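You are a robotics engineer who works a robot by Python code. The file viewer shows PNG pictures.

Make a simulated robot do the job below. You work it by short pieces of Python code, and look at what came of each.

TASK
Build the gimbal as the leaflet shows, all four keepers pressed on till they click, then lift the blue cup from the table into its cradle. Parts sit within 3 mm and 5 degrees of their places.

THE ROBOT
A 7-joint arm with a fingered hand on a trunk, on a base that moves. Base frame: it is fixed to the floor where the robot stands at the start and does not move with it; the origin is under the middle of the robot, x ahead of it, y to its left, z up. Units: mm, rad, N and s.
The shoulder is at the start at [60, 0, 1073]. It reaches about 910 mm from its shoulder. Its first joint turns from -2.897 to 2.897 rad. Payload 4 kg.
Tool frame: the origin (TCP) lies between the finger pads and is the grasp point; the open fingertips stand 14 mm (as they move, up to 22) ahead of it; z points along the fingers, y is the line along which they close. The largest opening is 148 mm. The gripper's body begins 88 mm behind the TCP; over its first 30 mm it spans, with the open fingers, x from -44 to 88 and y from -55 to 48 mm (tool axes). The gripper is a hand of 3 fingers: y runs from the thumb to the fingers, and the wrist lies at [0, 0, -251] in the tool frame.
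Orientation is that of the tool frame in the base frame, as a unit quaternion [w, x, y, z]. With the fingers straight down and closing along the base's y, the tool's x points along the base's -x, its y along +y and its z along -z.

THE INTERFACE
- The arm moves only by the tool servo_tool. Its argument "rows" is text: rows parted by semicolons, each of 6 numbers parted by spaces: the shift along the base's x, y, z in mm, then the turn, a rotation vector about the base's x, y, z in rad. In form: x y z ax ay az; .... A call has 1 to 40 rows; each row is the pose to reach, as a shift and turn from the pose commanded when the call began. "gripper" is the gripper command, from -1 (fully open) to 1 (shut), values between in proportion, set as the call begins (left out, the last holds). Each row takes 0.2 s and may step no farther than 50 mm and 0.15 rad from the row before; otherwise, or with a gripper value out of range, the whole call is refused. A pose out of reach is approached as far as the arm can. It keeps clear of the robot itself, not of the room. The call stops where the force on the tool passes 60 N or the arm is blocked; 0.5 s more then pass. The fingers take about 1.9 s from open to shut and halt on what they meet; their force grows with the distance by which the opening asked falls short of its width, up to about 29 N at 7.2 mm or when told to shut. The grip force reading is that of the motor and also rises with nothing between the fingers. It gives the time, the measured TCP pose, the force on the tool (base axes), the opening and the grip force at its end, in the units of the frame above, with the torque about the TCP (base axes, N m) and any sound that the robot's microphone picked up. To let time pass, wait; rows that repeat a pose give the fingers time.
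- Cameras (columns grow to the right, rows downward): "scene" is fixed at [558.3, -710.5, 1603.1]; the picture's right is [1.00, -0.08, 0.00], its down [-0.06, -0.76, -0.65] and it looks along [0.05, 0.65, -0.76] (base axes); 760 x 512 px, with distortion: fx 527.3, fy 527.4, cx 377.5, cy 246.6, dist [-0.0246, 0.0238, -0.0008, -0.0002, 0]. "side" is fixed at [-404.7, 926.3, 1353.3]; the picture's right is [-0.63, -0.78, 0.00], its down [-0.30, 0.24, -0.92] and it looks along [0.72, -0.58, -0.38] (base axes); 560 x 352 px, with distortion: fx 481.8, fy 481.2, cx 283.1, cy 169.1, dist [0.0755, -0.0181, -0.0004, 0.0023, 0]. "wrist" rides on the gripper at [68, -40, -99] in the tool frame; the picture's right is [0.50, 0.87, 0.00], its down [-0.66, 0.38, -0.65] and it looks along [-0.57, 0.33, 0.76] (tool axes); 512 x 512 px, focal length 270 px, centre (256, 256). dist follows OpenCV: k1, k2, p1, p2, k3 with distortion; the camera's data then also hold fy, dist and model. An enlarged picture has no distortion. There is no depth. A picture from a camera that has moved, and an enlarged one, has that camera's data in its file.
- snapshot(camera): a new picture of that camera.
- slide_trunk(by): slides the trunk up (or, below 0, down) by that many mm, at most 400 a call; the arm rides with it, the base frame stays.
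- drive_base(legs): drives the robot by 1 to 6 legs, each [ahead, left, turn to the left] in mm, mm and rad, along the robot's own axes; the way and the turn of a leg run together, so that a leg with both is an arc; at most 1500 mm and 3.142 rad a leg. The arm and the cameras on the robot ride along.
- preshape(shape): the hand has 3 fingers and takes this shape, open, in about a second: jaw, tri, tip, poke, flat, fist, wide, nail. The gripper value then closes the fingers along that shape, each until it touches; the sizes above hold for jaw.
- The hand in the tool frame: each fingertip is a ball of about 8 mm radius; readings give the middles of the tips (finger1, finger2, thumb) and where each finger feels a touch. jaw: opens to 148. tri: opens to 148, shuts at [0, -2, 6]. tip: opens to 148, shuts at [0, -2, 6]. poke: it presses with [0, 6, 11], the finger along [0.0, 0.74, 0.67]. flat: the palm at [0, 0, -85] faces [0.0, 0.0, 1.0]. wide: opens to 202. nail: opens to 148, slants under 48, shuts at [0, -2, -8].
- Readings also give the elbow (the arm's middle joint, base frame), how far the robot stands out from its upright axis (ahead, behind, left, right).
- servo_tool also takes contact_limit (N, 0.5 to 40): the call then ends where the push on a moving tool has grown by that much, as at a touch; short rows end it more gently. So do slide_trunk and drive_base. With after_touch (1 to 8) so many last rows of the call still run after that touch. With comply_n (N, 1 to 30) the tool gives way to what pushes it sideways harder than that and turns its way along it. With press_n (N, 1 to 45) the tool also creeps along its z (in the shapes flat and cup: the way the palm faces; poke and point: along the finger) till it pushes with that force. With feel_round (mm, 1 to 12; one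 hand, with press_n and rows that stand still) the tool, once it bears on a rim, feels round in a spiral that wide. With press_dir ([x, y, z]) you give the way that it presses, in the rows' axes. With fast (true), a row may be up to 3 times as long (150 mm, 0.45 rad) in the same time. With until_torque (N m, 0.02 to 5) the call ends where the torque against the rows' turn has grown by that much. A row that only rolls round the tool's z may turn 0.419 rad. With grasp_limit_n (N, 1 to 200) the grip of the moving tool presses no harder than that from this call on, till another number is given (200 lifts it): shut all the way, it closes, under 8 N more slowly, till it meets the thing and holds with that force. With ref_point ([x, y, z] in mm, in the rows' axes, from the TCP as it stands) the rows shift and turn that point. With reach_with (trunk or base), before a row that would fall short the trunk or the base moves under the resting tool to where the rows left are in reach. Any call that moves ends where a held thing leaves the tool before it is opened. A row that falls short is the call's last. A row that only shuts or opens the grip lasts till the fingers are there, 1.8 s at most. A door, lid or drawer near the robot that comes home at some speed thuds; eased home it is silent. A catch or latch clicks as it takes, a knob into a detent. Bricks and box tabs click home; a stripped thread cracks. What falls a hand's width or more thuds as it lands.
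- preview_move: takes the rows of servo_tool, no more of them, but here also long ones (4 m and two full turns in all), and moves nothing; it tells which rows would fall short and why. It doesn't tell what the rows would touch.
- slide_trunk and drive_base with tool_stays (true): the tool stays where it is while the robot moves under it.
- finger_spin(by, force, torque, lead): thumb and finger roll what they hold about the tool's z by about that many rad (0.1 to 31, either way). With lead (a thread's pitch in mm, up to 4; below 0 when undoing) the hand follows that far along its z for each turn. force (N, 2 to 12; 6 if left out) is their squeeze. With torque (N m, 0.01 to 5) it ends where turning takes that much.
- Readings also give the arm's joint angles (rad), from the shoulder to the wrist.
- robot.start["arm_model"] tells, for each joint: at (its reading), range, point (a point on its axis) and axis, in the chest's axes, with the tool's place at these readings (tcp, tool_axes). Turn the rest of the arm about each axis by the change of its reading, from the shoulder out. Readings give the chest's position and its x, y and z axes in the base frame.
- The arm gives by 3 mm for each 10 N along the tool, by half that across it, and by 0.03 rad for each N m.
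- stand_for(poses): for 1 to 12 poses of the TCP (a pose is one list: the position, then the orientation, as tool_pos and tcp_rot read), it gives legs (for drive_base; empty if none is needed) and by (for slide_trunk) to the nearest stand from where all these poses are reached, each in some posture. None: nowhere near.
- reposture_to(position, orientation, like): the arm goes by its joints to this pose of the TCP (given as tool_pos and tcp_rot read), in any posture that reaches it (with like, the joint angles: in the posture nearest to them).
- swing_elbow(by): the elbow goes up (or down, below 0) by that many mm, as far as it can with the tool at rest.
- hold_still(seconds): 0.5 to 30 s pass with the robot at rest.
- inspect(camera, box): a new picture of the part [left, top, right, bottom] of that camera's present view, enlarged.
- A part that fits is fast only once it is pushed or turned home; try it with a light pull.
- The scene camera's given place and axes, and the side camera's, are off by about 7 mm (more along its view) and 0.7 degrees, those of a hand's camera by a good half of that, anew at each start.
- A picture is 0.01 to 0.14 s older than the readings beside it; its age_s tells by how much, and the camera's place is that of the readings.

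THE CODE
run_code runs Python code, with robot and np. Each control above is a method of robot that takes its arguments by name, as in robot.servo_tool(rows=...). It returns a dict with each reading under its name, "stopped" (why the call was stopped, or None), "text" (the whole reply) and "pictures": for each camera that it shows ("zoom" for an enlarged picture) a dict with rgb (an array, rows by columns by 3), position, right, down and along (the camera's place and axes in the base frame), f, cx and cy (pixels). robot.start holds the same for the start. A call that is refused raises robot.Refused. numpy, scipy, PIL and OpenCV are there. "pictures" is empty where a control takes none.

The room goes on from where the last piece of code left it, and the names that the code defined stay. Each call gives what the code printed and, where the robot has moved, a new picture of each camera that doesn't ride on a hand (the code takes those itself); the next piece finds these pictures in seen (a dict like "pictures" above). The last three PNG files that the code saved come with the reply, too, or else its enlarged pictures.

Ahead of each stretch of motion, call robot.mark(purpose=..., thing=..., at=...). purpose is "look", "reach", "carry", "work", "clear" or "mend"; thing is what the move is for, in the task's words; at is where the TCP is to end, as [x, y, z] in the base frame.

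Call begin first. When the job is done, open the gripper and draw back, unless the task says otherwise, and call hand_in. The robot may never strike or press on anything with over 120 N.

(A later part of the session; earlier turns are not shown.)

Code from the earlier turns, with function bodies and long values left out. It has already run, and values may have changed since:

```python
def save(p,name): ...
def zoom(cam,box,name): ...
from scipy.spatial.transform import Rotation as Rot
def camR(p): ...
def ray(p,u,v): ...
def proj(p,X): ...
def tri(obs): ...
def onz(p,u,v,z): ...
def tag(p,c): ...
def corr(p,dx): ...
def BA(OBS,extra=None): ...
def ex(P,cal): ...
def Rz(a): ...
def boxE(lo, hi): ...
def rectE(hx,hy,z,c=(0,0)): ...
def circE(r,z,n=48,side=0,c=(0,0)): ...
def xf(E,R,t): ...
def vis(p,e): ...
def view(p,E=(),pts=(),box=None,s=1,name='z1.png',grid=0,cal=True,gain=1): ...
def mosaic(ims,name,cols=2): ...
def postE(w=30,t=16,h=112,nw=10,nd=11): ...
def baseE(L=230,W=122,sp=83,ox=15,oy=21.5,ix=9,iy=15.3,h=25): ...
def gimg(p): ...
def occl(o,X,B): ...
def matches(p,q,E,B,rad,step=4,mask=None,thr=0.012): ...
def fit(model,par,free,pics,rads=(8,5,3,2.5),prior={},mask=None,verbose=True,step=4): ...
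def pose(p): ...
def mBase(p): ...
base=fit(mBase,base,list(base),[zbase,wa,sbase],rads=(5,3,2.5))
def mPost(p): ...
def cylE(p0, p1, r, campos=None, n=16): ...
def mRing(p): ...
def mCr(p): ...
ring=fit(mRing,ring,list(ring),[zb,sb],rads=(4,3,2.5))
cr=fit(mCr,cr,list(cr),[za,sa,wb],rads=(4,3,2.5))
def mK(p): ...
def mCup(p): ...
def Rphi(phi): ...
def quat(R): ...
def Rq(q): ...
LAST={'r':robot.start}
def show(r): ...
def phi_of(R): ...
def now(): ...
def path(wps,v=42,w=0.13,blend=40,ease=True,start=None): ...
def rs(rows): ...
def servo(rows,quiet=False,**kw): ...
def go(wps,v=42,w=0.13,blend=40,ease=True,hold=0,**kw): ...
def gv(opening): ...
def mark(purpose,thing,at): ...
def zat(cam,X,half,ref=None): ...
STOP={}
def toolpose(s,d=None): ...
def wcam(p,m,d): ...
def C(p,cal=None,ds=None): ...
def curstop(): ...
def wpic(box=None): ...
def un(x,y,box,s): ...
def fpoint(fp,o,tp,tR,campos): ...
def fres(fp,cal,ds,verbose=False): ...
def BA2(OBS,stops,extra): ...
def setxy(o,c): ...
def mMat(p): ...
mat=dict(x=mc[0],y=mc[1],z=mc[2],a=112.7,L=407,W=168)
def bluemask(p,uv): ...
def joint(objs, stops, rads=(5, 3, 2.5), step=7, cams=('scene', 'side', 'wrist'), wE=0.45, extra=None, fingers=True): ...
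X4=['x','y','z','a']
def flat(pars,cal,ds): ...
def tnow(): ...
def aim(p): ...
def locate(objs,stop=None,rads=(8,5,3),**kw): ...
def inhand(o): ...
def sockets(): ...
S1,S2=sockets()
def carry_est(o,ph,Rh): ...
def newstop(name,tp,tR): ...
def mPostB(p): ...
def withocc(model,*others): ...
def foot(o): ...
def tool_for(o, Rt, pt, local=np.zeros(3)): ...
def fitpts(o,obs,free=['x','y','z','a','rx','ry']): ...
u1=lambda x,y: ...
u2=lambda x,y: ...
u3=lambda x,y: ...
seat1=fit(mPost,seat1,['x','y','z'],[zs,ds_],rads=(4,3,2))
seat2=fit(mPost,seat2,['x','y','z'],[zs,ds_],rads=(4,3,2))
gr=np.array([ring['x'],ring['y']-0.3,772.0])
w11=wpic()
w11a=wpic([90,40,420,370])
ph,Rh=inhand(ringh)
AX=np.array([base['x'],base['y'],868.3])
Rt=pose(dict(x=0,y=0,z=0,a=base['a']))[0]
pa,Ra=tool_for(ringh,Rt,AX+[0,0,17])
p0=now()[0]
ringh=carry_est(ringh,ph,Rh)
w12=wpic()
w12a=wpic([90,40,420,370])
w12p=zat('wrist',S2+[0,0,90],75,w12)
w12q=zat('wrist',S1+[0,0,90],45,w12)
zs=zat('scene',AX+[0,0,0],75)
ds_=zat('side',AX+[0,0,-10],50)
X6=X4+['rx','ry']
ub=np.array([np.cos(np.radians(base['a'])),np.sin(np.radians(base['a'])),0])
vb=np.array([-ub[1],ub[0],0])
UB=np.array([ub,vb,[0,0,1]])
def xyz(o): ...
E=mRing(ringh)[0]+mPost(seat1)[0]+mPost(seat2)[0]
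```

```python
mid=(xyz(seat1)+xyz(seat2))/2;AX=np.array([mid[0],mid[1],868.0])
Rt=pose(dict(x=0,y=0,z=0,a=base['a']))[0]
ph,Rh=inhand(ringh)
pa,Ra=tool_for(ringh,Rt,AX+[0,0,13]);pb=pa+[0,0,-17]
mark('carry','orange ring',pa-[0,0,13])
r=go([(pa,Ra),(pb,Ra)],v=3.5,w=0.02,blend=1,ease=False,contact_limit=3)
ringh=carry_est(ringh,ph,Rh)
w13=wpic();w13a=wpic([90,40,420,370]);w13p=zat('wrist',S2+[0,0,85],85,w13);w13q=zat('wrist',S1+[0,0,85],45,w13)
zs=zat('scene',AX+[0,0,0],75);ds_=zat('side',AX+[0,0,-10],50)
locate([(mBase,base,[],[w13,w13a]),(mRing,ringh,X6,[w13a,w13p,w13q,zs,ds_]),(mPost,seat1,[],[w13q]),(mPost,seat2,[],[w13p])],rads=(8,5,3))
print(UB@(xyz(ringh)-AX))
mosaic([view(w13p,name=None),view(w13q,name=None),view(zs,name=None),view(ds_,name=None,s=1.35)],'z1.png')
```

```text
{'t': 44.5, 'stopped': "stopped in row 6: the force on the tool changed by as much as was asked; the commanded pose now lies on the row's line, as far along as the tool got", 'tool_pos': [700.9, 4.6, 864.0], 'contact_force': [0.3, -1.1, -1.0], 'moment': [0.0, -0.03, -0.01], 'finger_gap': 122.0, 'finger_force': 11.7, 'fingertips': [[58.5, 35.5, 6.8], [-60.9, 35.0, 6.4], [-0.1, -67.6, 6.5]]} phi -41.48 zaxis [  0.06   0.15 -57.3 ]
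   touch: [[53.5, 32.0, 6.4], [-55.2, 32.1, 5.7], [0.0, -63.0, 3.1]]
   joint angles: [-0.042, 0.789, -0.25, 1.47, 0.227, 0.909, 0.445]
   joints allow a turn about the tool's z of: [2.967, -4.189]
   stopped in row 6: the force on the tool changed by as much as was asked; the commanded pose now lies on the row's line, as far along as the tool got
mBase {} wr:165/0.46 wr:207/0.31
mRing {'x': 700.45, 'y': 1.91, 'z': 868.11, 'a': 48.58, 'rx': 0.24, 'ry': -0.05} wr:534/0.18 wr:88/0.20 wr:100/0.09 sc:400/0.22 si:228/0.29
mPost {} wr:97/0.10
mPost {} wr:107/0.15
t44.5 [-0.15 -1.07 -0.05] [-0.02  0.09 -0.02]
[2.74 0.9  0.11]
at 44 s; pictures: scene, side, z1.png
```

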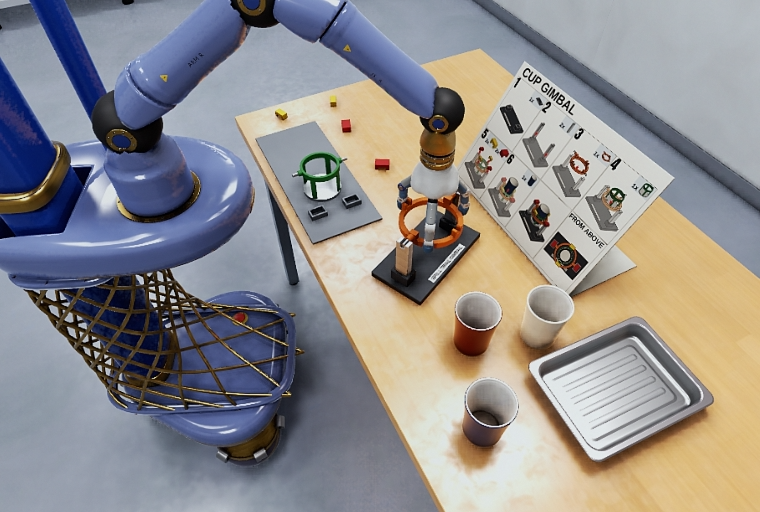

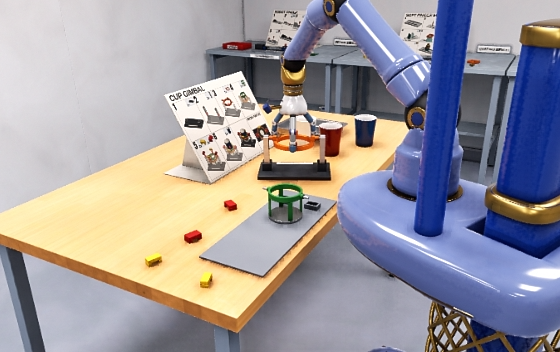

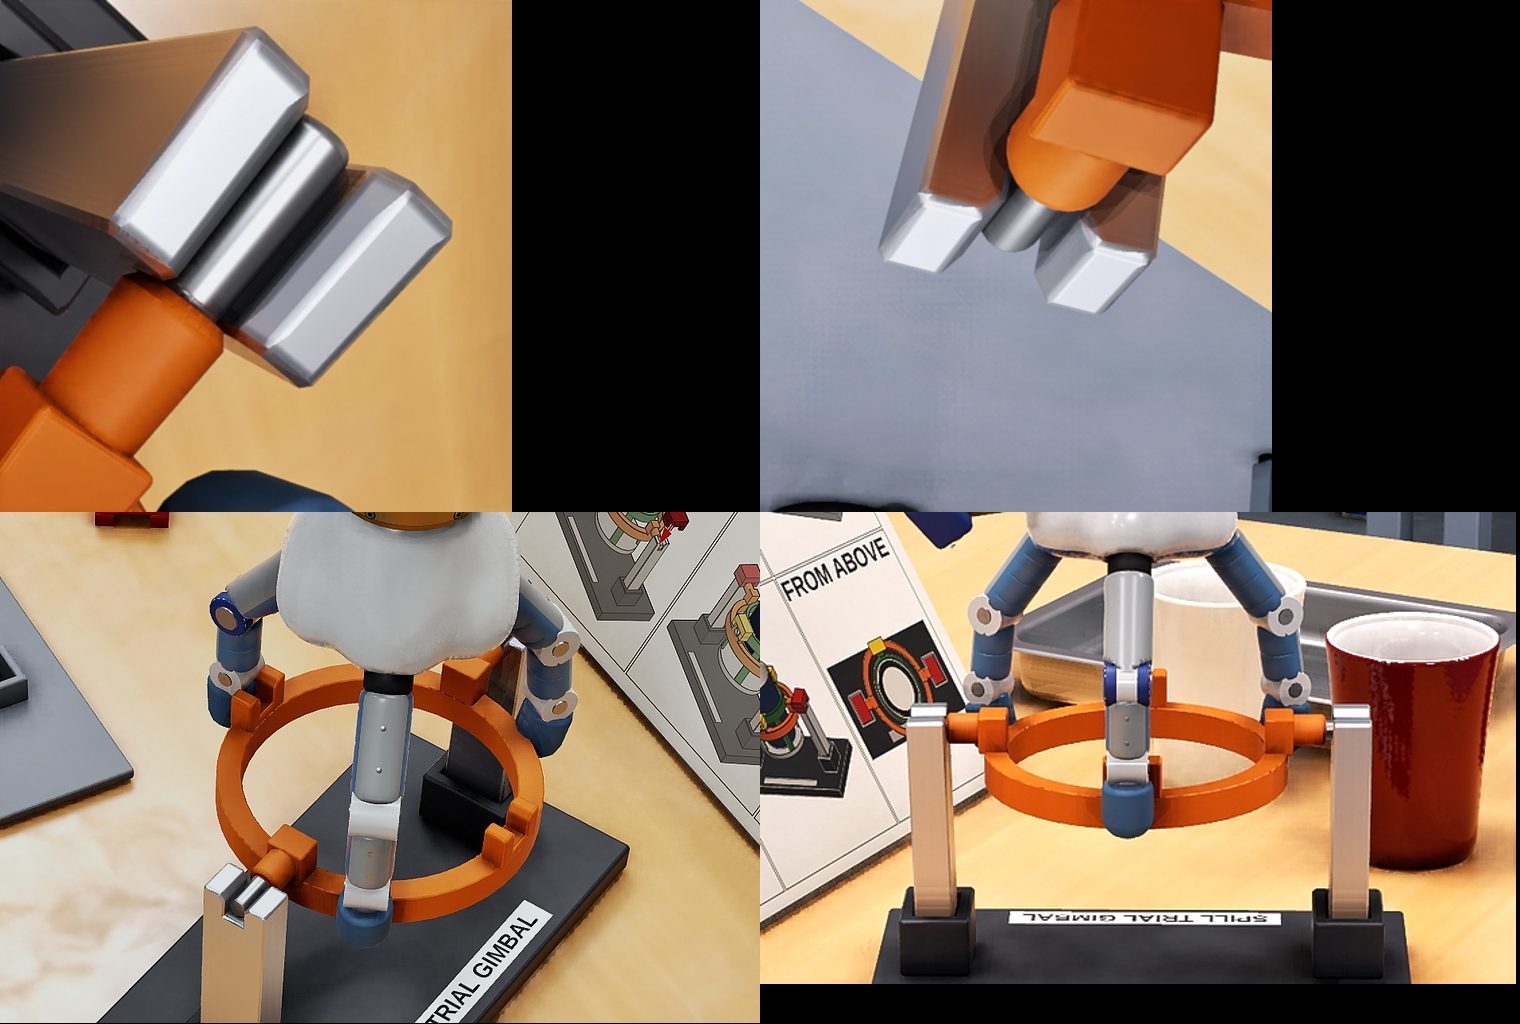

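```python
ph,Rh=inhand(ringh)
d=-2.6*ub-0.8*vb
mark('carry','orange ring',now()[0]+d)
r=servo([[*(d*k),0,0,0] for k in(.5,1,1)])
ringh=carry_est(ringh,ph,Rh)
w13=wpic();w13a=wpic([90,40,420,370]);w13p=zat('wrist',S2+[0,0,85],85,w13);w13q=zat('wrist',S1+[0,0,85],45,w13)
zs=zat('scene',AX+[0,0,0],75);ds_=zat('side',AX+[0,0,-10],50)
locate([(mBase,base,[],[w13,w13a]),(mRing,ringh,X6,[w13a,w13p,w13q,zs,ds_]),(mPost,seat1,['x','y'],[w13q,zs,ds_]),(mPost,seat2,['x','y'],[w13p,zs,ds_])],rads=(8,5,3))
for o in(seat1,seat2,ringh): print(UB@(xyz(o)-AX))
mosaic([view(w13p,name=None),view(w13q,name=None),view(zs,name=None),view(ds_,name=None,s=1.35)],'z1.png')
```

```text
{'t': 45.3, 'stopped': None, 'tool_pos': [700.3, 1.7, 863.8], 'contact_force': [-0.6, -0.1, 0.9], 'moment': [-0.01, 0.01, -0.01], 'finger_gap': 122.0, 'finger_force': 11.8, 'fingertips': [[58.5, 35.5, 6.8], [-60.9, 35.0, 6.4], [-0.2, -68.2, 5.7]]} phi -41.48 zaxis [  0.21   0.09 -57.3 ]
   touch: [[53.9, 32.4, 5.8], [-55.9, 32.2, 5.5], [0.1, -63.0, 2.8]]
   joint angles: [-0.04, 0.789, -0.251, 1.473, 0.227, 0.908, 0.442]
   joints allow a turn about the tool's z of: [2.967, -4.189]
mBase {} wr:177/0.56 wr:226/0.44
mRing {'x': 699.53, 'y': 0.09, 'z': 868.02, 'a': 48.5, 'rx': 0.17, 'ry': 0.03} wr:533/0.19 wr:84/0.18 wr:100/0.10 sc:410/0.24 si:235/0.32
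mPost {'x': 640.97, 'y': -66.66} wr:116/0.13 sc:77/0.12 si:70/0.58
mPost {'x': 756.46, 'y': 65.59} wr:222/0.22 sc:45/0.44 si:71/0.60
t45.3 [-0.56  0.    0.02] [-0.01  0.09 -0.02]
[-88.03   0.19   6.89]
[87.54  0.97  6.77]
[0.77 0.39 0.02]
at 45 s; pictures: scene, side, z1.png
```

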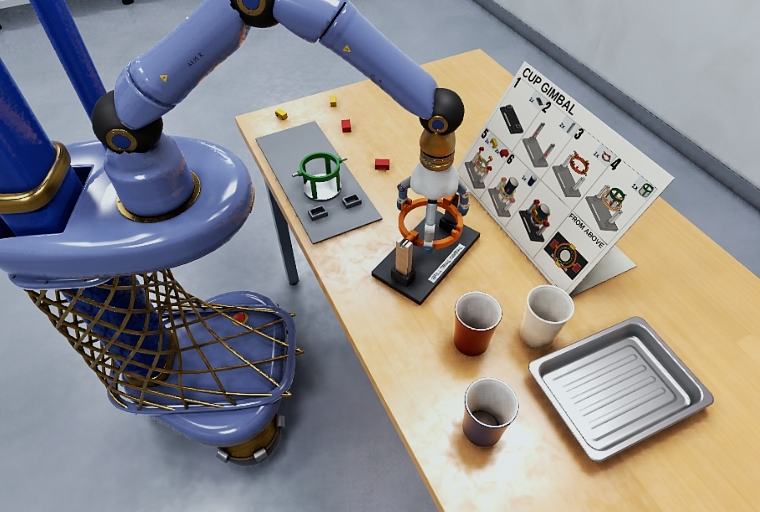

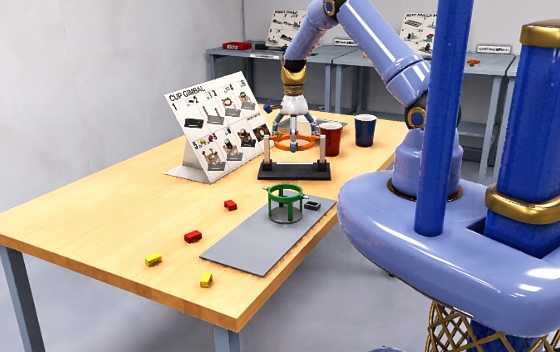

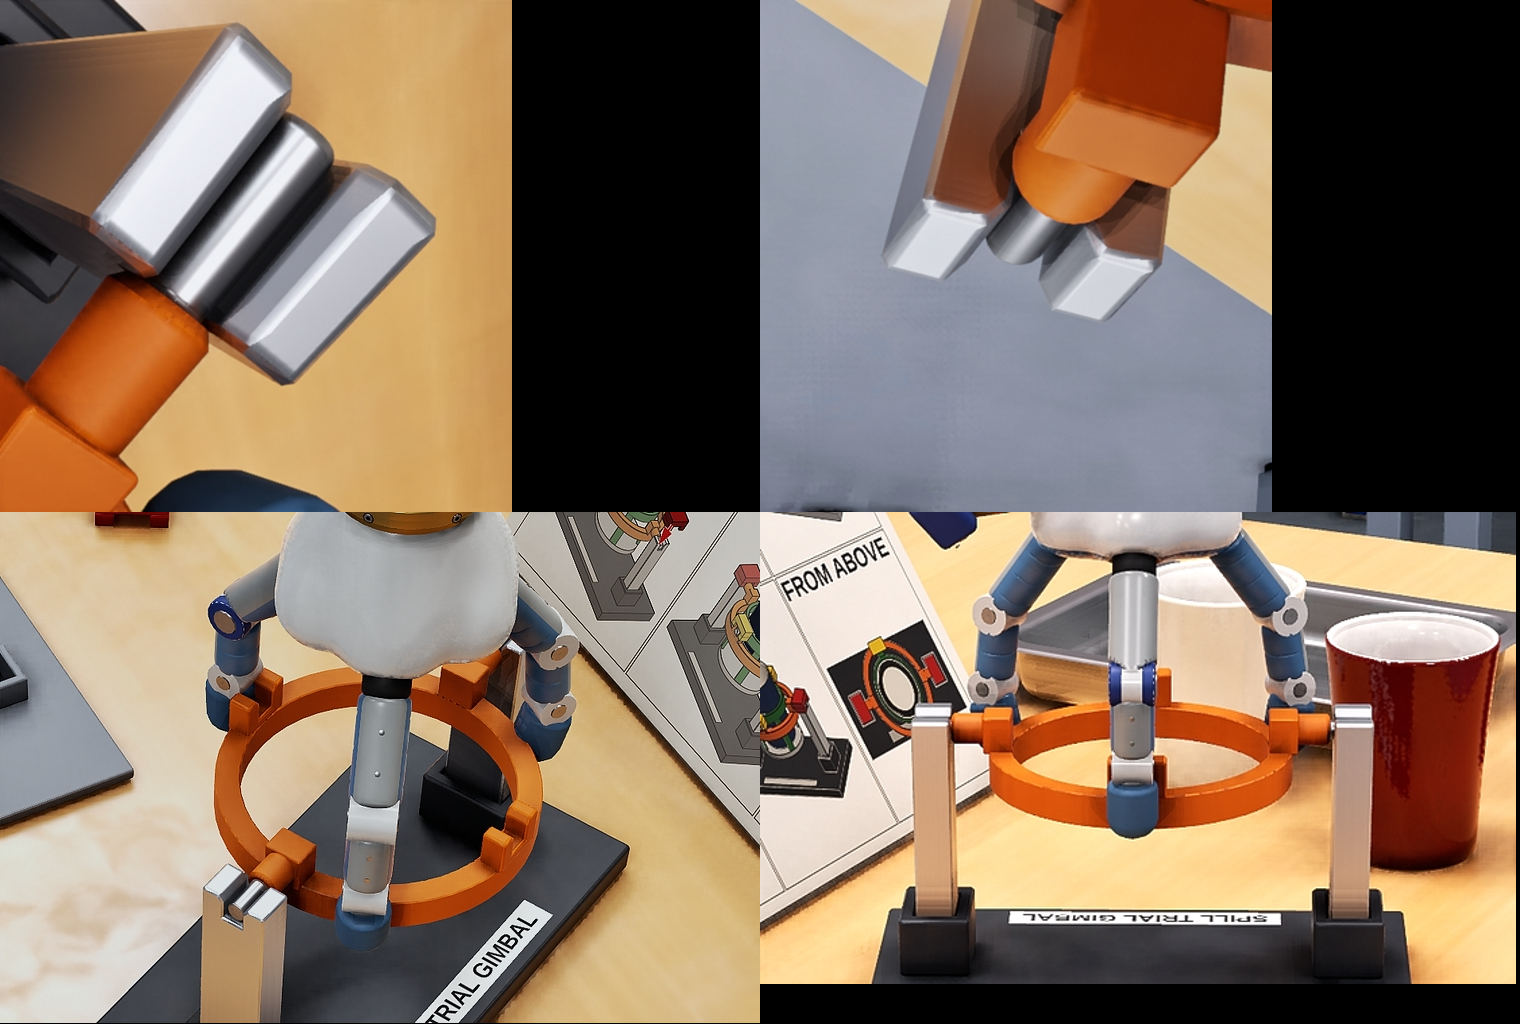

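```python
CMD={'p':np.array([699.7,1.4,863.9]),'R':tnow()[1],'var':0.4,'last':None}
def servo(rows,quiet=False,**kw):
    rows=np.array(rows,float);r=robot.servo_tool(rows=rs(rows),**kw);LAST['r']=r
    if r['stopped'] or any(k in kw for k in('press_n','comply_n')):
        CMD['p'],CMD['R']=now();CMD['p']=CMD['p']+[0,-.4,.5];CMD['var']=4.
    else:
        CMD['p']=CMD['p']+rows[-1,:3];CMD['R']=Rot.from_rotvec(rows[-1,3:]).as_matrix()@CMD['R'];L=np.linalg.norm(rows[-1,:3]);CMD['var']+=0.05+(L/400)**2
    if not quiet: show(r)
    return r
def learn(sig=1.5):
    tp,tR=tnow();g=CMD['var']/(CMD['var']+sig**2);e=tp-CMD['p'];er=Rot.from_matrix(tR@CMD['R'].T).as_rotvec()
    print('true - commanded',e,np.degrees(er),'gain %.2f'%g)
    CMD['p']=CMD['p']+g*e;CMD['R']=Rot.from_rotvec(g*er).as_matrix()@CMD['R'];CMD['var']*=1-g
def go(wps,v=42,w=0.13,blend=40,ease=True,hold=0,**kw):
    rows=path(wps,v,w,blend,ease,start=(CMD['p'],CMD['R']))
    return servo(np.vstack([rows]+[rows[-1:]]*hold),**kw)
def tool_for(o,Rt,pt,local=np.zeros(3)):
    tp,tR=tnow();R,t=pose(o);dR=Rt@R.T;X=t+R@np.array(local,float)
    return np.array(pt,float)+dR@(tp-X),dR@tR
ringA=dict(ringh)
p0=CMD['p'].copy()
mark('clear','orange ring',p0+[0,0,50])
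r=servo(np.zeros((2,6)),gripper=-1)
phiC=cr['a']+42.7
gcr=xyz(cr)-15.4*Rphi(phiC)[:,1]+[0,0,11]
mark('reach','green cradle',gcr)
r=go([(p0+[0,0,45],None)],v=22,ease=True)
r=go([(p0+[-40,35,65],-30),(gcr+[20,-20,70],phiC-8),(gcr+[0,0,18],phiC)],v=42,w=0.15,blend=40,gripper=gv(122))
w14=wpic();w14a=zat('wrist',xyz(cr)-[0,0,20],130,w14)
cr.update(rx=0,ry=0)
locate([(mCr,cr,[],[w14a]),(mMat,mat,[],[w14])],rads=(14,8,4,3));learn()
print(inhand(cr))
zs=zat('scene',AX+[0,0,0],75);ds_=zat('side',AX+[0,0,-10],50)
ringA=fit(mRing,ringA,X6,[zs,ds_],rads=(8,5,3));print(UB@(xyz(ringA)-AX))
mosaic([view(w14,mCr(cr)[0],name=None),view(w14a,mCr(cr)[0],name=None),view(zs,mRing(ringA)[0],name=None),view(ds_,mRing(ringA)[0],name=None,s=1.35)],'z1.png')
```

```text
{'t': 46.9, 'stopped': None, 'tool_pos': [700.2, 1.7, 863.6], 'contact_force': [0.1, 0.4, 0.4], 'moment': [-0.03, 0.01, -0.01], 'finger_gap': 147.3, 'finger_force': 0.1, 'fingertips': [[70.8, 40.9, 6.2], [-72.3, 40.8, 5.7], [0.1, -82.4, 6.2]]} phi -41.43 zaxis [  0.21   0.09 -57.3 ]
   mean force: [0.06, -0.18, 0.1]
   joint angles: [-0.038, 0.789, -0.25, 1.473, 0.227, 0.908, 0.44]
   joints allow a turn about the tool's z of: [2.967, -4.189]
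{'t': 48.0, 'stopped': None, 'tool_pos': [700.6, 1.0, 906.7], 'contact_force': [0.1, 0.0, 0.7], 'moment': [0.0, -0.03, 0.01], 'finger_gap': 147.4, 'finger_force': 0.1, 'fingertips': [[70.8, 40.9, 6.2], [-72.3, 40.8, 5.7], [0.1, -82.4, 6.2]]} phi -41.48 zaxis [  0.16   0.2  -57.3 ]
   joint angles: [-0.045, 0.721, -0.264, 1.449, 0.209, 0.998, 0.452]
   joints allow a turn about the tool's z of: [2.967, -4.189]
{'t': 51.4, 'stopped': None, 'tool_pos': [469.1, 205.1, 851.5], 'contact_force': [-0.7, 0.0, 0.8], 'moment': [0.01, 0.01, 0.03], 'finger_gap': 119.7, 'finger_force': 0.0, 'fingertips': [[60.1, 35.1, 6.4], [-60.3, 35.4, 6.4], [0.1, -69.1, 5.6]]} phi 65.76 zaxis [  0.22  -0.05 -57.3 ]
   joint angles: [-0.267, 0.363, 0.178, 2.321, -0.148, 0.466, -0.585]
   joints allow a turn about the tool's z of: [4.712, -3.316]
mCr {} wr:428/0.18
mMat {} wr:126/0.39
t51.4 [-0.11 -1.27  1.99] [-0.09 -0.04 -0.07]
true - commanded [-0.75  0.43  0.33] [-0.14 -0.26  0.15] gain 0.34
(array([-0.75, 15.32, 29.33]), array([[-0.68,  0.73, -0.01],
       [ 0.73,  0.68, -0.  ],
       [ 0.  , -0.  , -1.  ]]))
{'x': 699.62, 'y': -0.08, 'z': 868.27, 'a': 48.5, 'rx': 0.07, 'ry': -0.29} n [801, 186] med 0.4
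[0.7  0.2  0.27]
at 51 s; pictures: scene, side, z1.png
```

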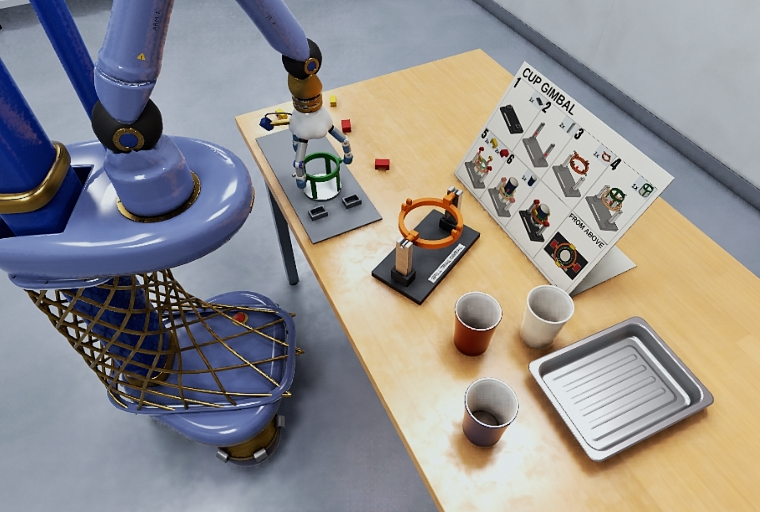

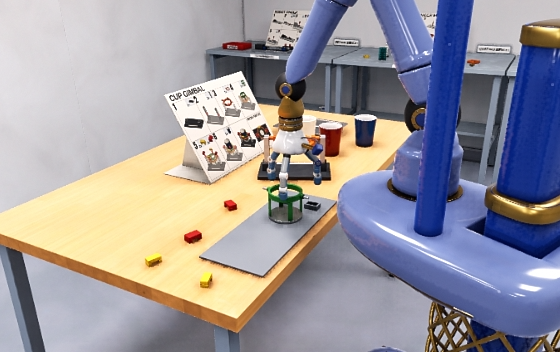

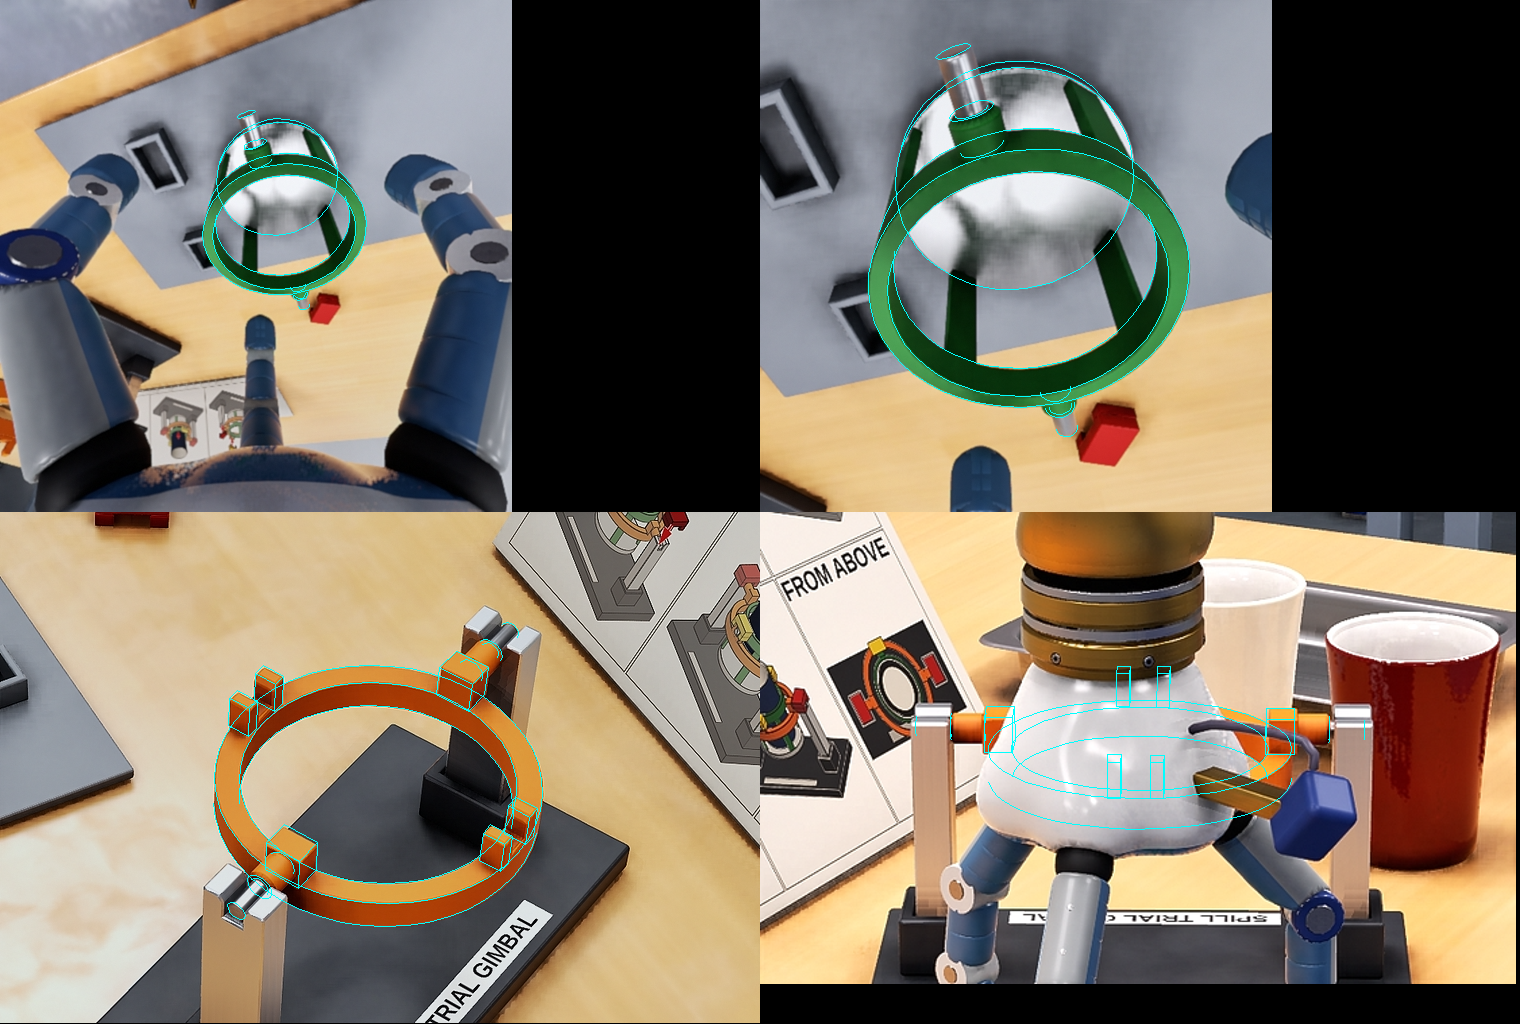

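```python
mark('reach','green cradle',gcr)
r=go([(gcr,phiC)],v=12)
r=servo(np.zeros((8,6)),gripper=1,grasp_limit_n=12)
w15=wpic();w15a=zat('wrist',xyz(cr)-[0,0,15],140,w15)
locate([(mMat,mat,[],[w15])],rads=(8,5,3))
crh=fit(mCr,cr,X6,[w15a],rads=(14,8,5,3),mask=bluemask);print(inhand(crh))
zs=zat('scene',xyz(cr),62);ds_=zat('side',xyz(cr),45)
mosaic([view(w15,mCr(crh)[0],name=None),view(w15a,name=None),view(zs,name=None),view(ds_,name=None,s=1.35)],'z1.png')
```

```text
{'t': 52.5, 'stopped': None, 'tool_pos': [470.7, 204.9, 833.6], 'contact_force': [0.0, -0.4, -0.1], 'moment': [-0.01, -0.03, 0.04], 'finger_gap': 119.7, 'finger_force': 0.0, 'fingertips': [[60.1, 35.1, 6.4], [-60.3, 35.4, 6.4], [0.1, -69.1, 5.6]]} phi 65.65 zaxis [  0.11  -0.02 -57.3 ]
   joint angles: [-0.279, 0.419, 0.159, 2.32, -0.169, 0.412, -0.569]
   joints allow a turn about the tool's z of: [4.712, -3.316]
{'t': 57.7, 'stopped': None, 'tool_pos': [470.7, 204.8, 833.5], 'contact_force': [0.6, -0.6, 0.5], 'moment': [0.02, -0.01, 0.0], 'finger_gap': 75.3, 'finger_force': 11.8, 'fingertips': [[48.8, 27.8, 5.9], [-47.1, 27.0, 6.3], [0.8, -35.3, 5.4]]} phi 65.65 zaxis [  0.11  -0.02 -57.3 ]
   mean force: [0.04, 0.06, 0.01]
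   touch: [[43.9, 25.6, 6.0], [-42.2, 24.3, 5.5], [-0.3, -29.5, 4.6]]
   joint angles: [-0.278, 0.419, 0.161, 2.32, -0.168, 0.41, -0.571]
   joints allow a turn about the tool's z of: [4.712, -3.316]
mMat {} wr:130/0.31
t57.7 [-0.16 -0.57  1.13] [-0.05 -0.05 -0.05]
{'x': 475.92, 'y': 218.26, 'z': 823.76, 'a': 22.67, 'rx': 0.18, 'ry': 0.02} n [714] med 0.42
(array([ 0.93, 15.  , 10.87]), array([[-0.68,  0.73, -0.01],
       [ 0.73,  0.68, -0.  ],
       [ 0.  , -0.01, -1.  ]]))
at 58 s; pictures: scene, side, z1.png
```

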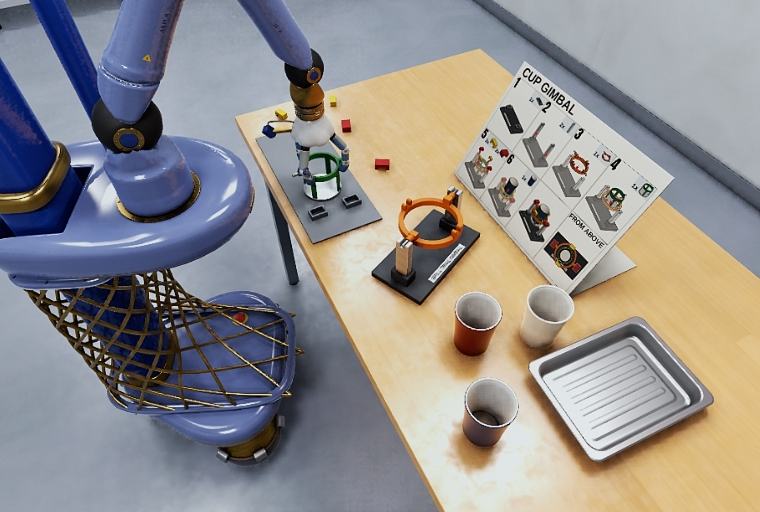

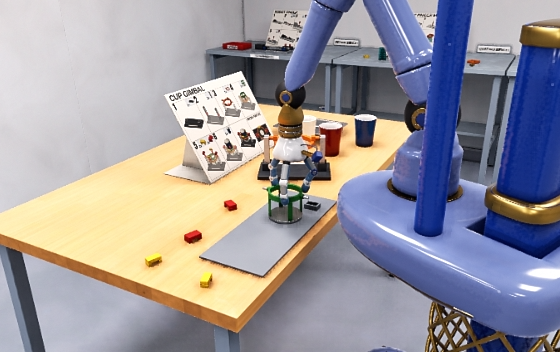

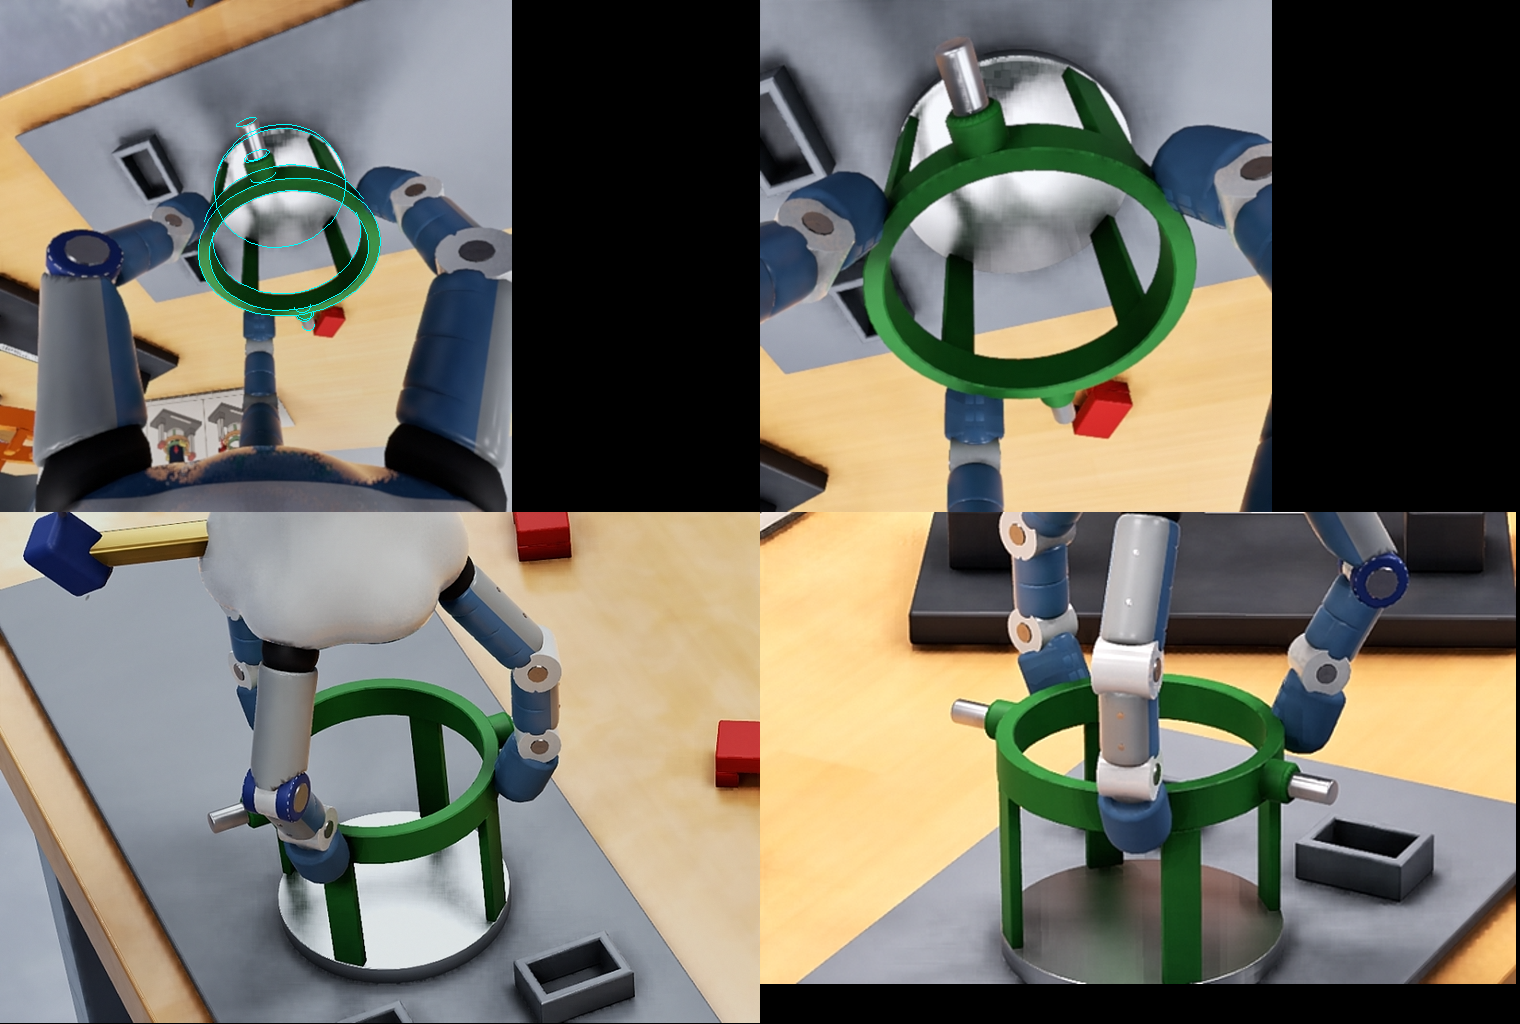

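```python
ph,Rh=inhand(crh)
mark('carry','green cradle',[AX[0]-15,AX[1],879])
r=go([(CMD['p']+[0,0,14],None)],v=8,hold=2)
w16=wpic();w16a=wpic([150,100,430,380])
locate([(mMat,mat,[],[w16])],rads=(8,5,3))
crh=carry_est(crh,ph,Rh);crh=fit(mCr,crh,X6,[w16a],rads=(14,8,5,3),mask=bluemask);print(inhand(crh))
view(w16a,mCr(crh)[0],name='z1.png',s=1.5)
```

```text
{'t': 59.0, 'stopped': None, 'tool_pos': [470.0, 204.7, 849.0], 'contact_force': [-1.0, 1.0, -4.6], 'moment': [-0.07, 0.03, -0.01], 'finger_gap': 75.7, 'finger_force': 11.3, 'fingertips': [[48.8, 27.8, 5.9], [-48.6, 26.5, 5.5], [0.8, -35.3, 5.4]]} phi 65.65 zaxis [  0.09  -0.14 -57.3 ]
   mean force: [-0.29, 0.44, -4.22]
   touch: [[43.7, 27.3, 5.2], [-42.6, 25.4, 6.0], [-0.1, -28.7, 6.2]]
   joint angles: [-0.267, 0.372, 0.176, 2.318, -0.154, 0.461, -0.581]
   joints allow a turn about the tool's z of: [4.712, -3.316]
mMat {} wr:126/0.41
t59.0 [-0.3 -0.6  1. ] [-0.03 -0.02 -0.05]
{'x': 475.35, 'y': 218.38, 'z': 838.6, 'a': 22.2, 'rx': -0.32, 'ry': 0.23} n [717] med 0.45
(array([ 0.79, 15.36, 11.37]), array([[-0.69,  0.73, -0.  ],
       [ 0.73,  0.69,  0.  ],
       [ 0.  ,  0.  , -1.  ]]))
at 59 s; pictures: scene, side, z1.png
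```

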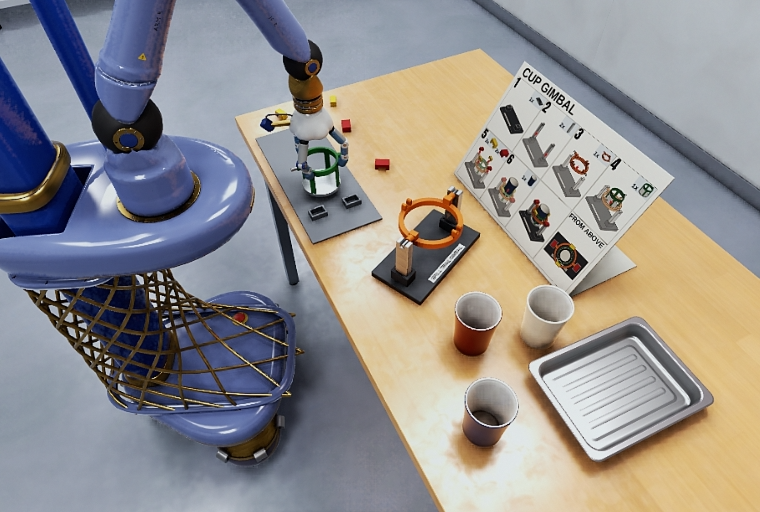

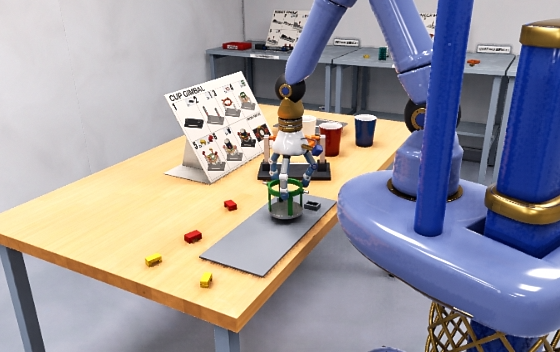

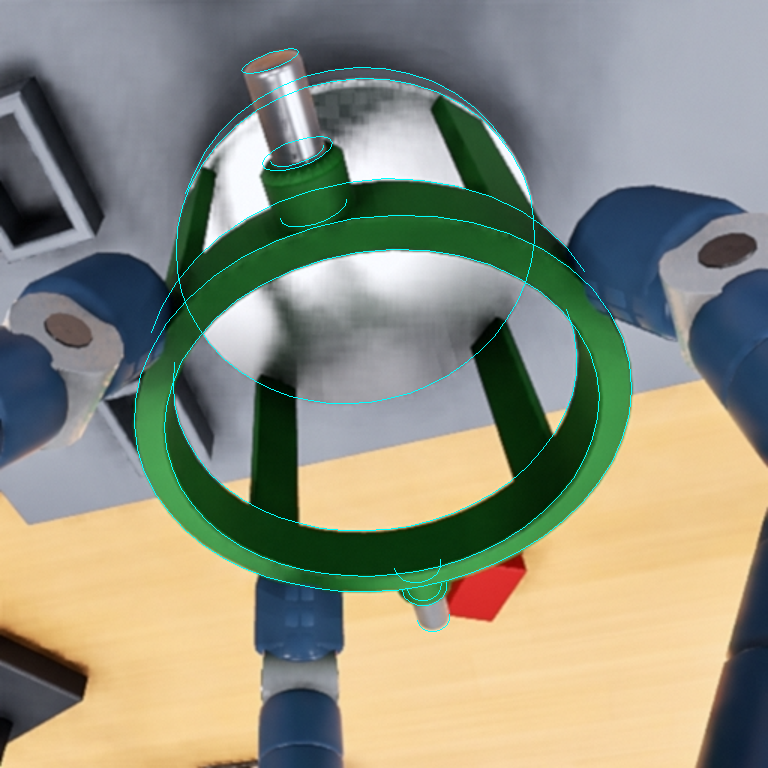

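```python
ph,Rh=inhand(crh)
r=servo(np.zeros((5,6)),grasp_limit_n=18)
w16a=wpic([150,100,430,380])
crh=carry_est(crh,ph,Rh);crh=fit(mCr,crh,X6,[w16a],rads=(8,5,3),mask=bluemask);print(inhand(crh))
import time;time.sleep(0.1)
r=robot.hold_still(seconds=1.0);LAST['r']=r;show(r)
ph,Rh=inhand(crh) if False else (ph,Rh)
w16a=wpic([150,100,430,380])
crh=carry_est(crh,ph,Rh);crh=fit(mCr,crh,X6,[w16a],rads=(8,5,3),mask=bluemask);print(inhand(crh))
ds_=zat('side',xyz(crh),40)
view(ds_,mCr(crh)[0],name='z1.png',s=2)
```

```text
{'t': 60.1, 'stopped': None, 'tool_pos': [470.0, 204.6, 848.9], 'contact_force': [-0.7, 0.2, -4.0], 'moment': [-0.07, 0.01, -0.01], 'finger_gap': 75.0, 'finger_force': 17.3, 'fingertips': [[48.8, 27.8, 5.9], [-47.8, 25.8, 6.0], [0.8, -33.6, 5.1]]} phi 65.65 zaxis [  0.09  -0.14 -57.3 ]
   mean force: [-0.05, -0.1, -3.88]
   touch: [[44.2, 25.7, 6.2], [-43.2, 24.1, 6.1], [0.1, -28.8, 5.1]]
   joint angles: [-0.267, 0.372, 0.176, 2.318, -0.154, 0.461, -0.581]
   joints allow a turn about the tool's z of: [4.712, -3.316]
{'x': 475.65, 'y': 218.61, 'z': 837.47, 'a': 22.19, 'rx': -0.34, 'ry': 0.24} n [711] med 0.42
(array([ 0.66, 15.11, 11.4 ]), array([[-0.69,  0.73, -0.  ],
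       [ 0.73,  0.69,  0.01],
       [ 0.  ,  0.  , -1.  ]]))
{'t': 61.1, 'stopped': None, 'tool_pos': [470.0, 204.6, 848.9], 'contact_force': [0.4, 0.0, -4.2], 'moment': [-0.05, 0.02, -0.04], 'finger_gap': 75.0, 'finger_force': 17.9, 'fingertips': [[48.8, 27.8, 5.9], [-47.8, 25.8, 6.0], [0.8, -33.6, 5.1]]} phi 65.65 zaxis [  0.09  -0.14 -57.3 ]
   mean force: [-0.03, 0.01, -4.19]
   touch: [[44.5, 26.0, 6.5], [-43.2, 24.7, 5.6], [0.1, -28.9, 5.2]]
   joint angles: [-0.267, 0.372, 0.176, 2.318, -0.154, 0.461, -0.581]
{'x': 475.65, 'y': 218.61, 'z': 837.47, 'a': 22.12, 'rx': -0.34, 'ry': 0.25} n [707] med 0.41
(array([ 0.65, 15.11, 11.41]), array([[-0.69,  0.73, -0.  ],
       [ 0.73,  0.69,  0.01],
       [ 0.  ,  0.  , -1.  ]]))
at 61 s; pictures: scene, side, z1.png
```

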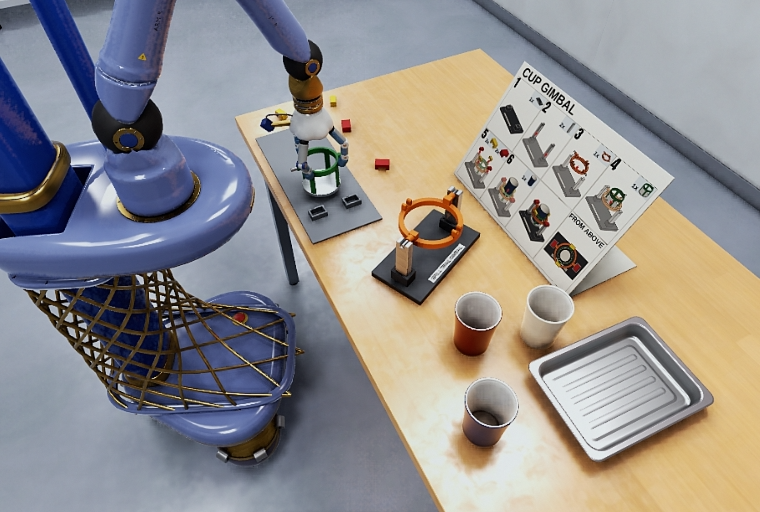

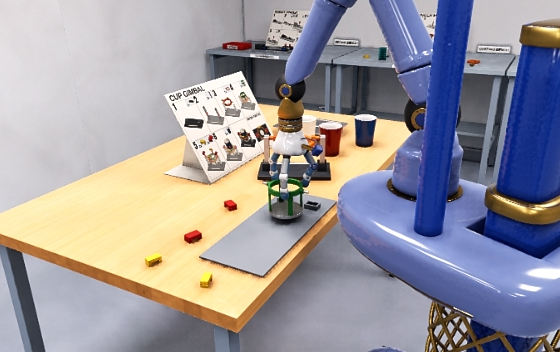

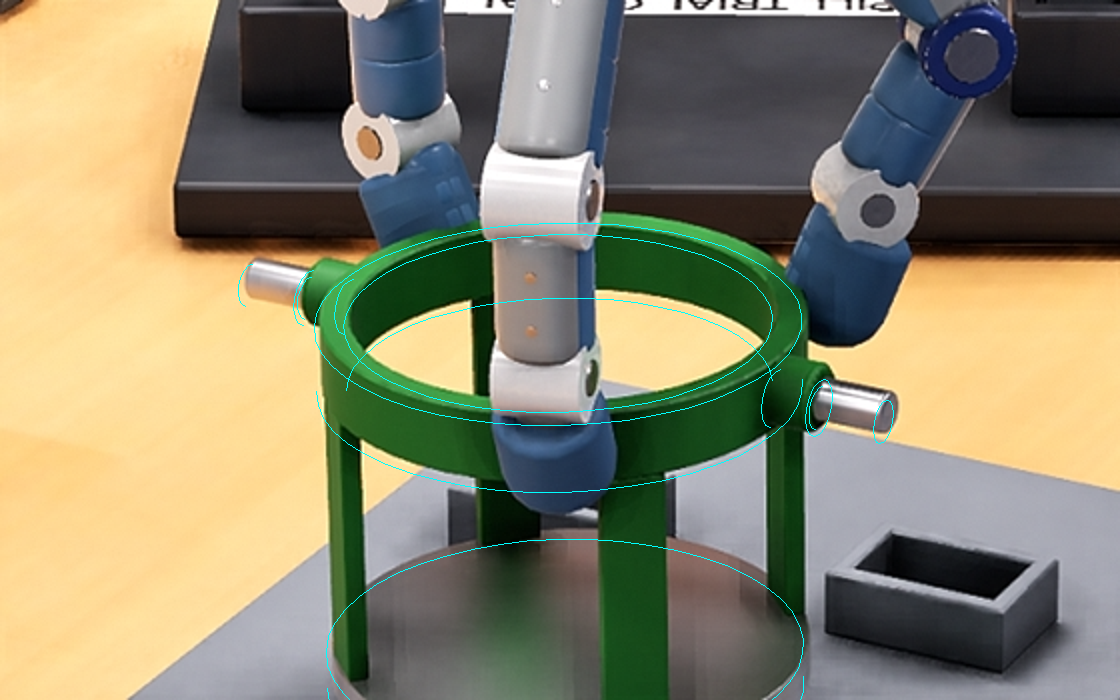

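```python
STOP[curstop()]['d']=STOP['t59.0']['d'].copy();ph,Rh=np.array([0.66,15.11,11.4]),Rh
crh=carry_est(crh,ph,Rh);crh=fit(mCr,crh,X6,[w16a],rads=(5,3),mask=bluemask);ph,Rh=inhand(crh)
RC=xyz(ringA);RC[2]=868.1
Rt=pose(dict(x=0,y=0,z=0,a=ringA['a']-90))[0]
pa,Ra=tool_for(crh,Rt,RC+[0,0,18]);print(pa,phi_of(Ra))
mark('carry','green cradle',pa-[0,0,18])
p0=CMD['p']
r=go([(p0+[0,0,128],None),(pa+[0,0,100],Ra),(pa+[0,0,60],Ra),(pa,Ra)],v=28,w=0.1,blend=50)
crh=carry_est(crh,ph,Rh)
Rr,tr=pose(ringA)
w17=wpic();w17a=wpic([110,70,450,410]);w17f=zat('wrist',tr+Rr@[0,59,10],50,w17);w17g=zat('wrist',tr+Rr@[0,-59,10],45,w17)
zs=zat('scene',AX+[0,0,0],75);ds_=zat('side',AX+[0,0,-10],50)
E=mRing(ringA)[0]+mCr(crh)[0]
mosaic([view(p,E,name=None,s=1.3) for p in(w17,w17a,w17f,w17g)],'z1.png')
mosaic([view(zs,E,name=None),view(ds_,E,name=None,s=1.4)],'z2.png')
```

```text
{'x': 475.36, 'y': 217.99, 'z': 838.46, 'a': 21.97, 'rx': -0.37, 'ry': 0.24} n [707] med 0.4
[684.48  -1.28 897.43] 2.119668615593879
{'t': 65.8, 'stopped': None, 'tool_pos': [685.5, -1.2, 895.1], 'contact_force': [-0.4, -0.1, -4.4], 'moment': [-0.01, 0.04, -0.04], 'finger_gap': 74.3, 'finger_force': 17.8, 'fingertips': [[48.8, 27.8, 5.9], [-47.3, 26.4, 6.4], [-0.3, -34.1, 6.4]]} phi 2.11 zaxis [  0.24   0.09 -57.3 ]
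   touch: [[43.8, 27.0, 6.0], [-43.3, 24.7, 6.1], [-1.0, -28.9, 5.6]]
   joint angles: [0.079, 0.686, -0.082, 1.532, 0.066, 0.923, -0.222]
   joints allow a turn about the tool's z of: [3.84, -3.491]
at 66 s; pictures: scene, side, z1.png, z2.png
```

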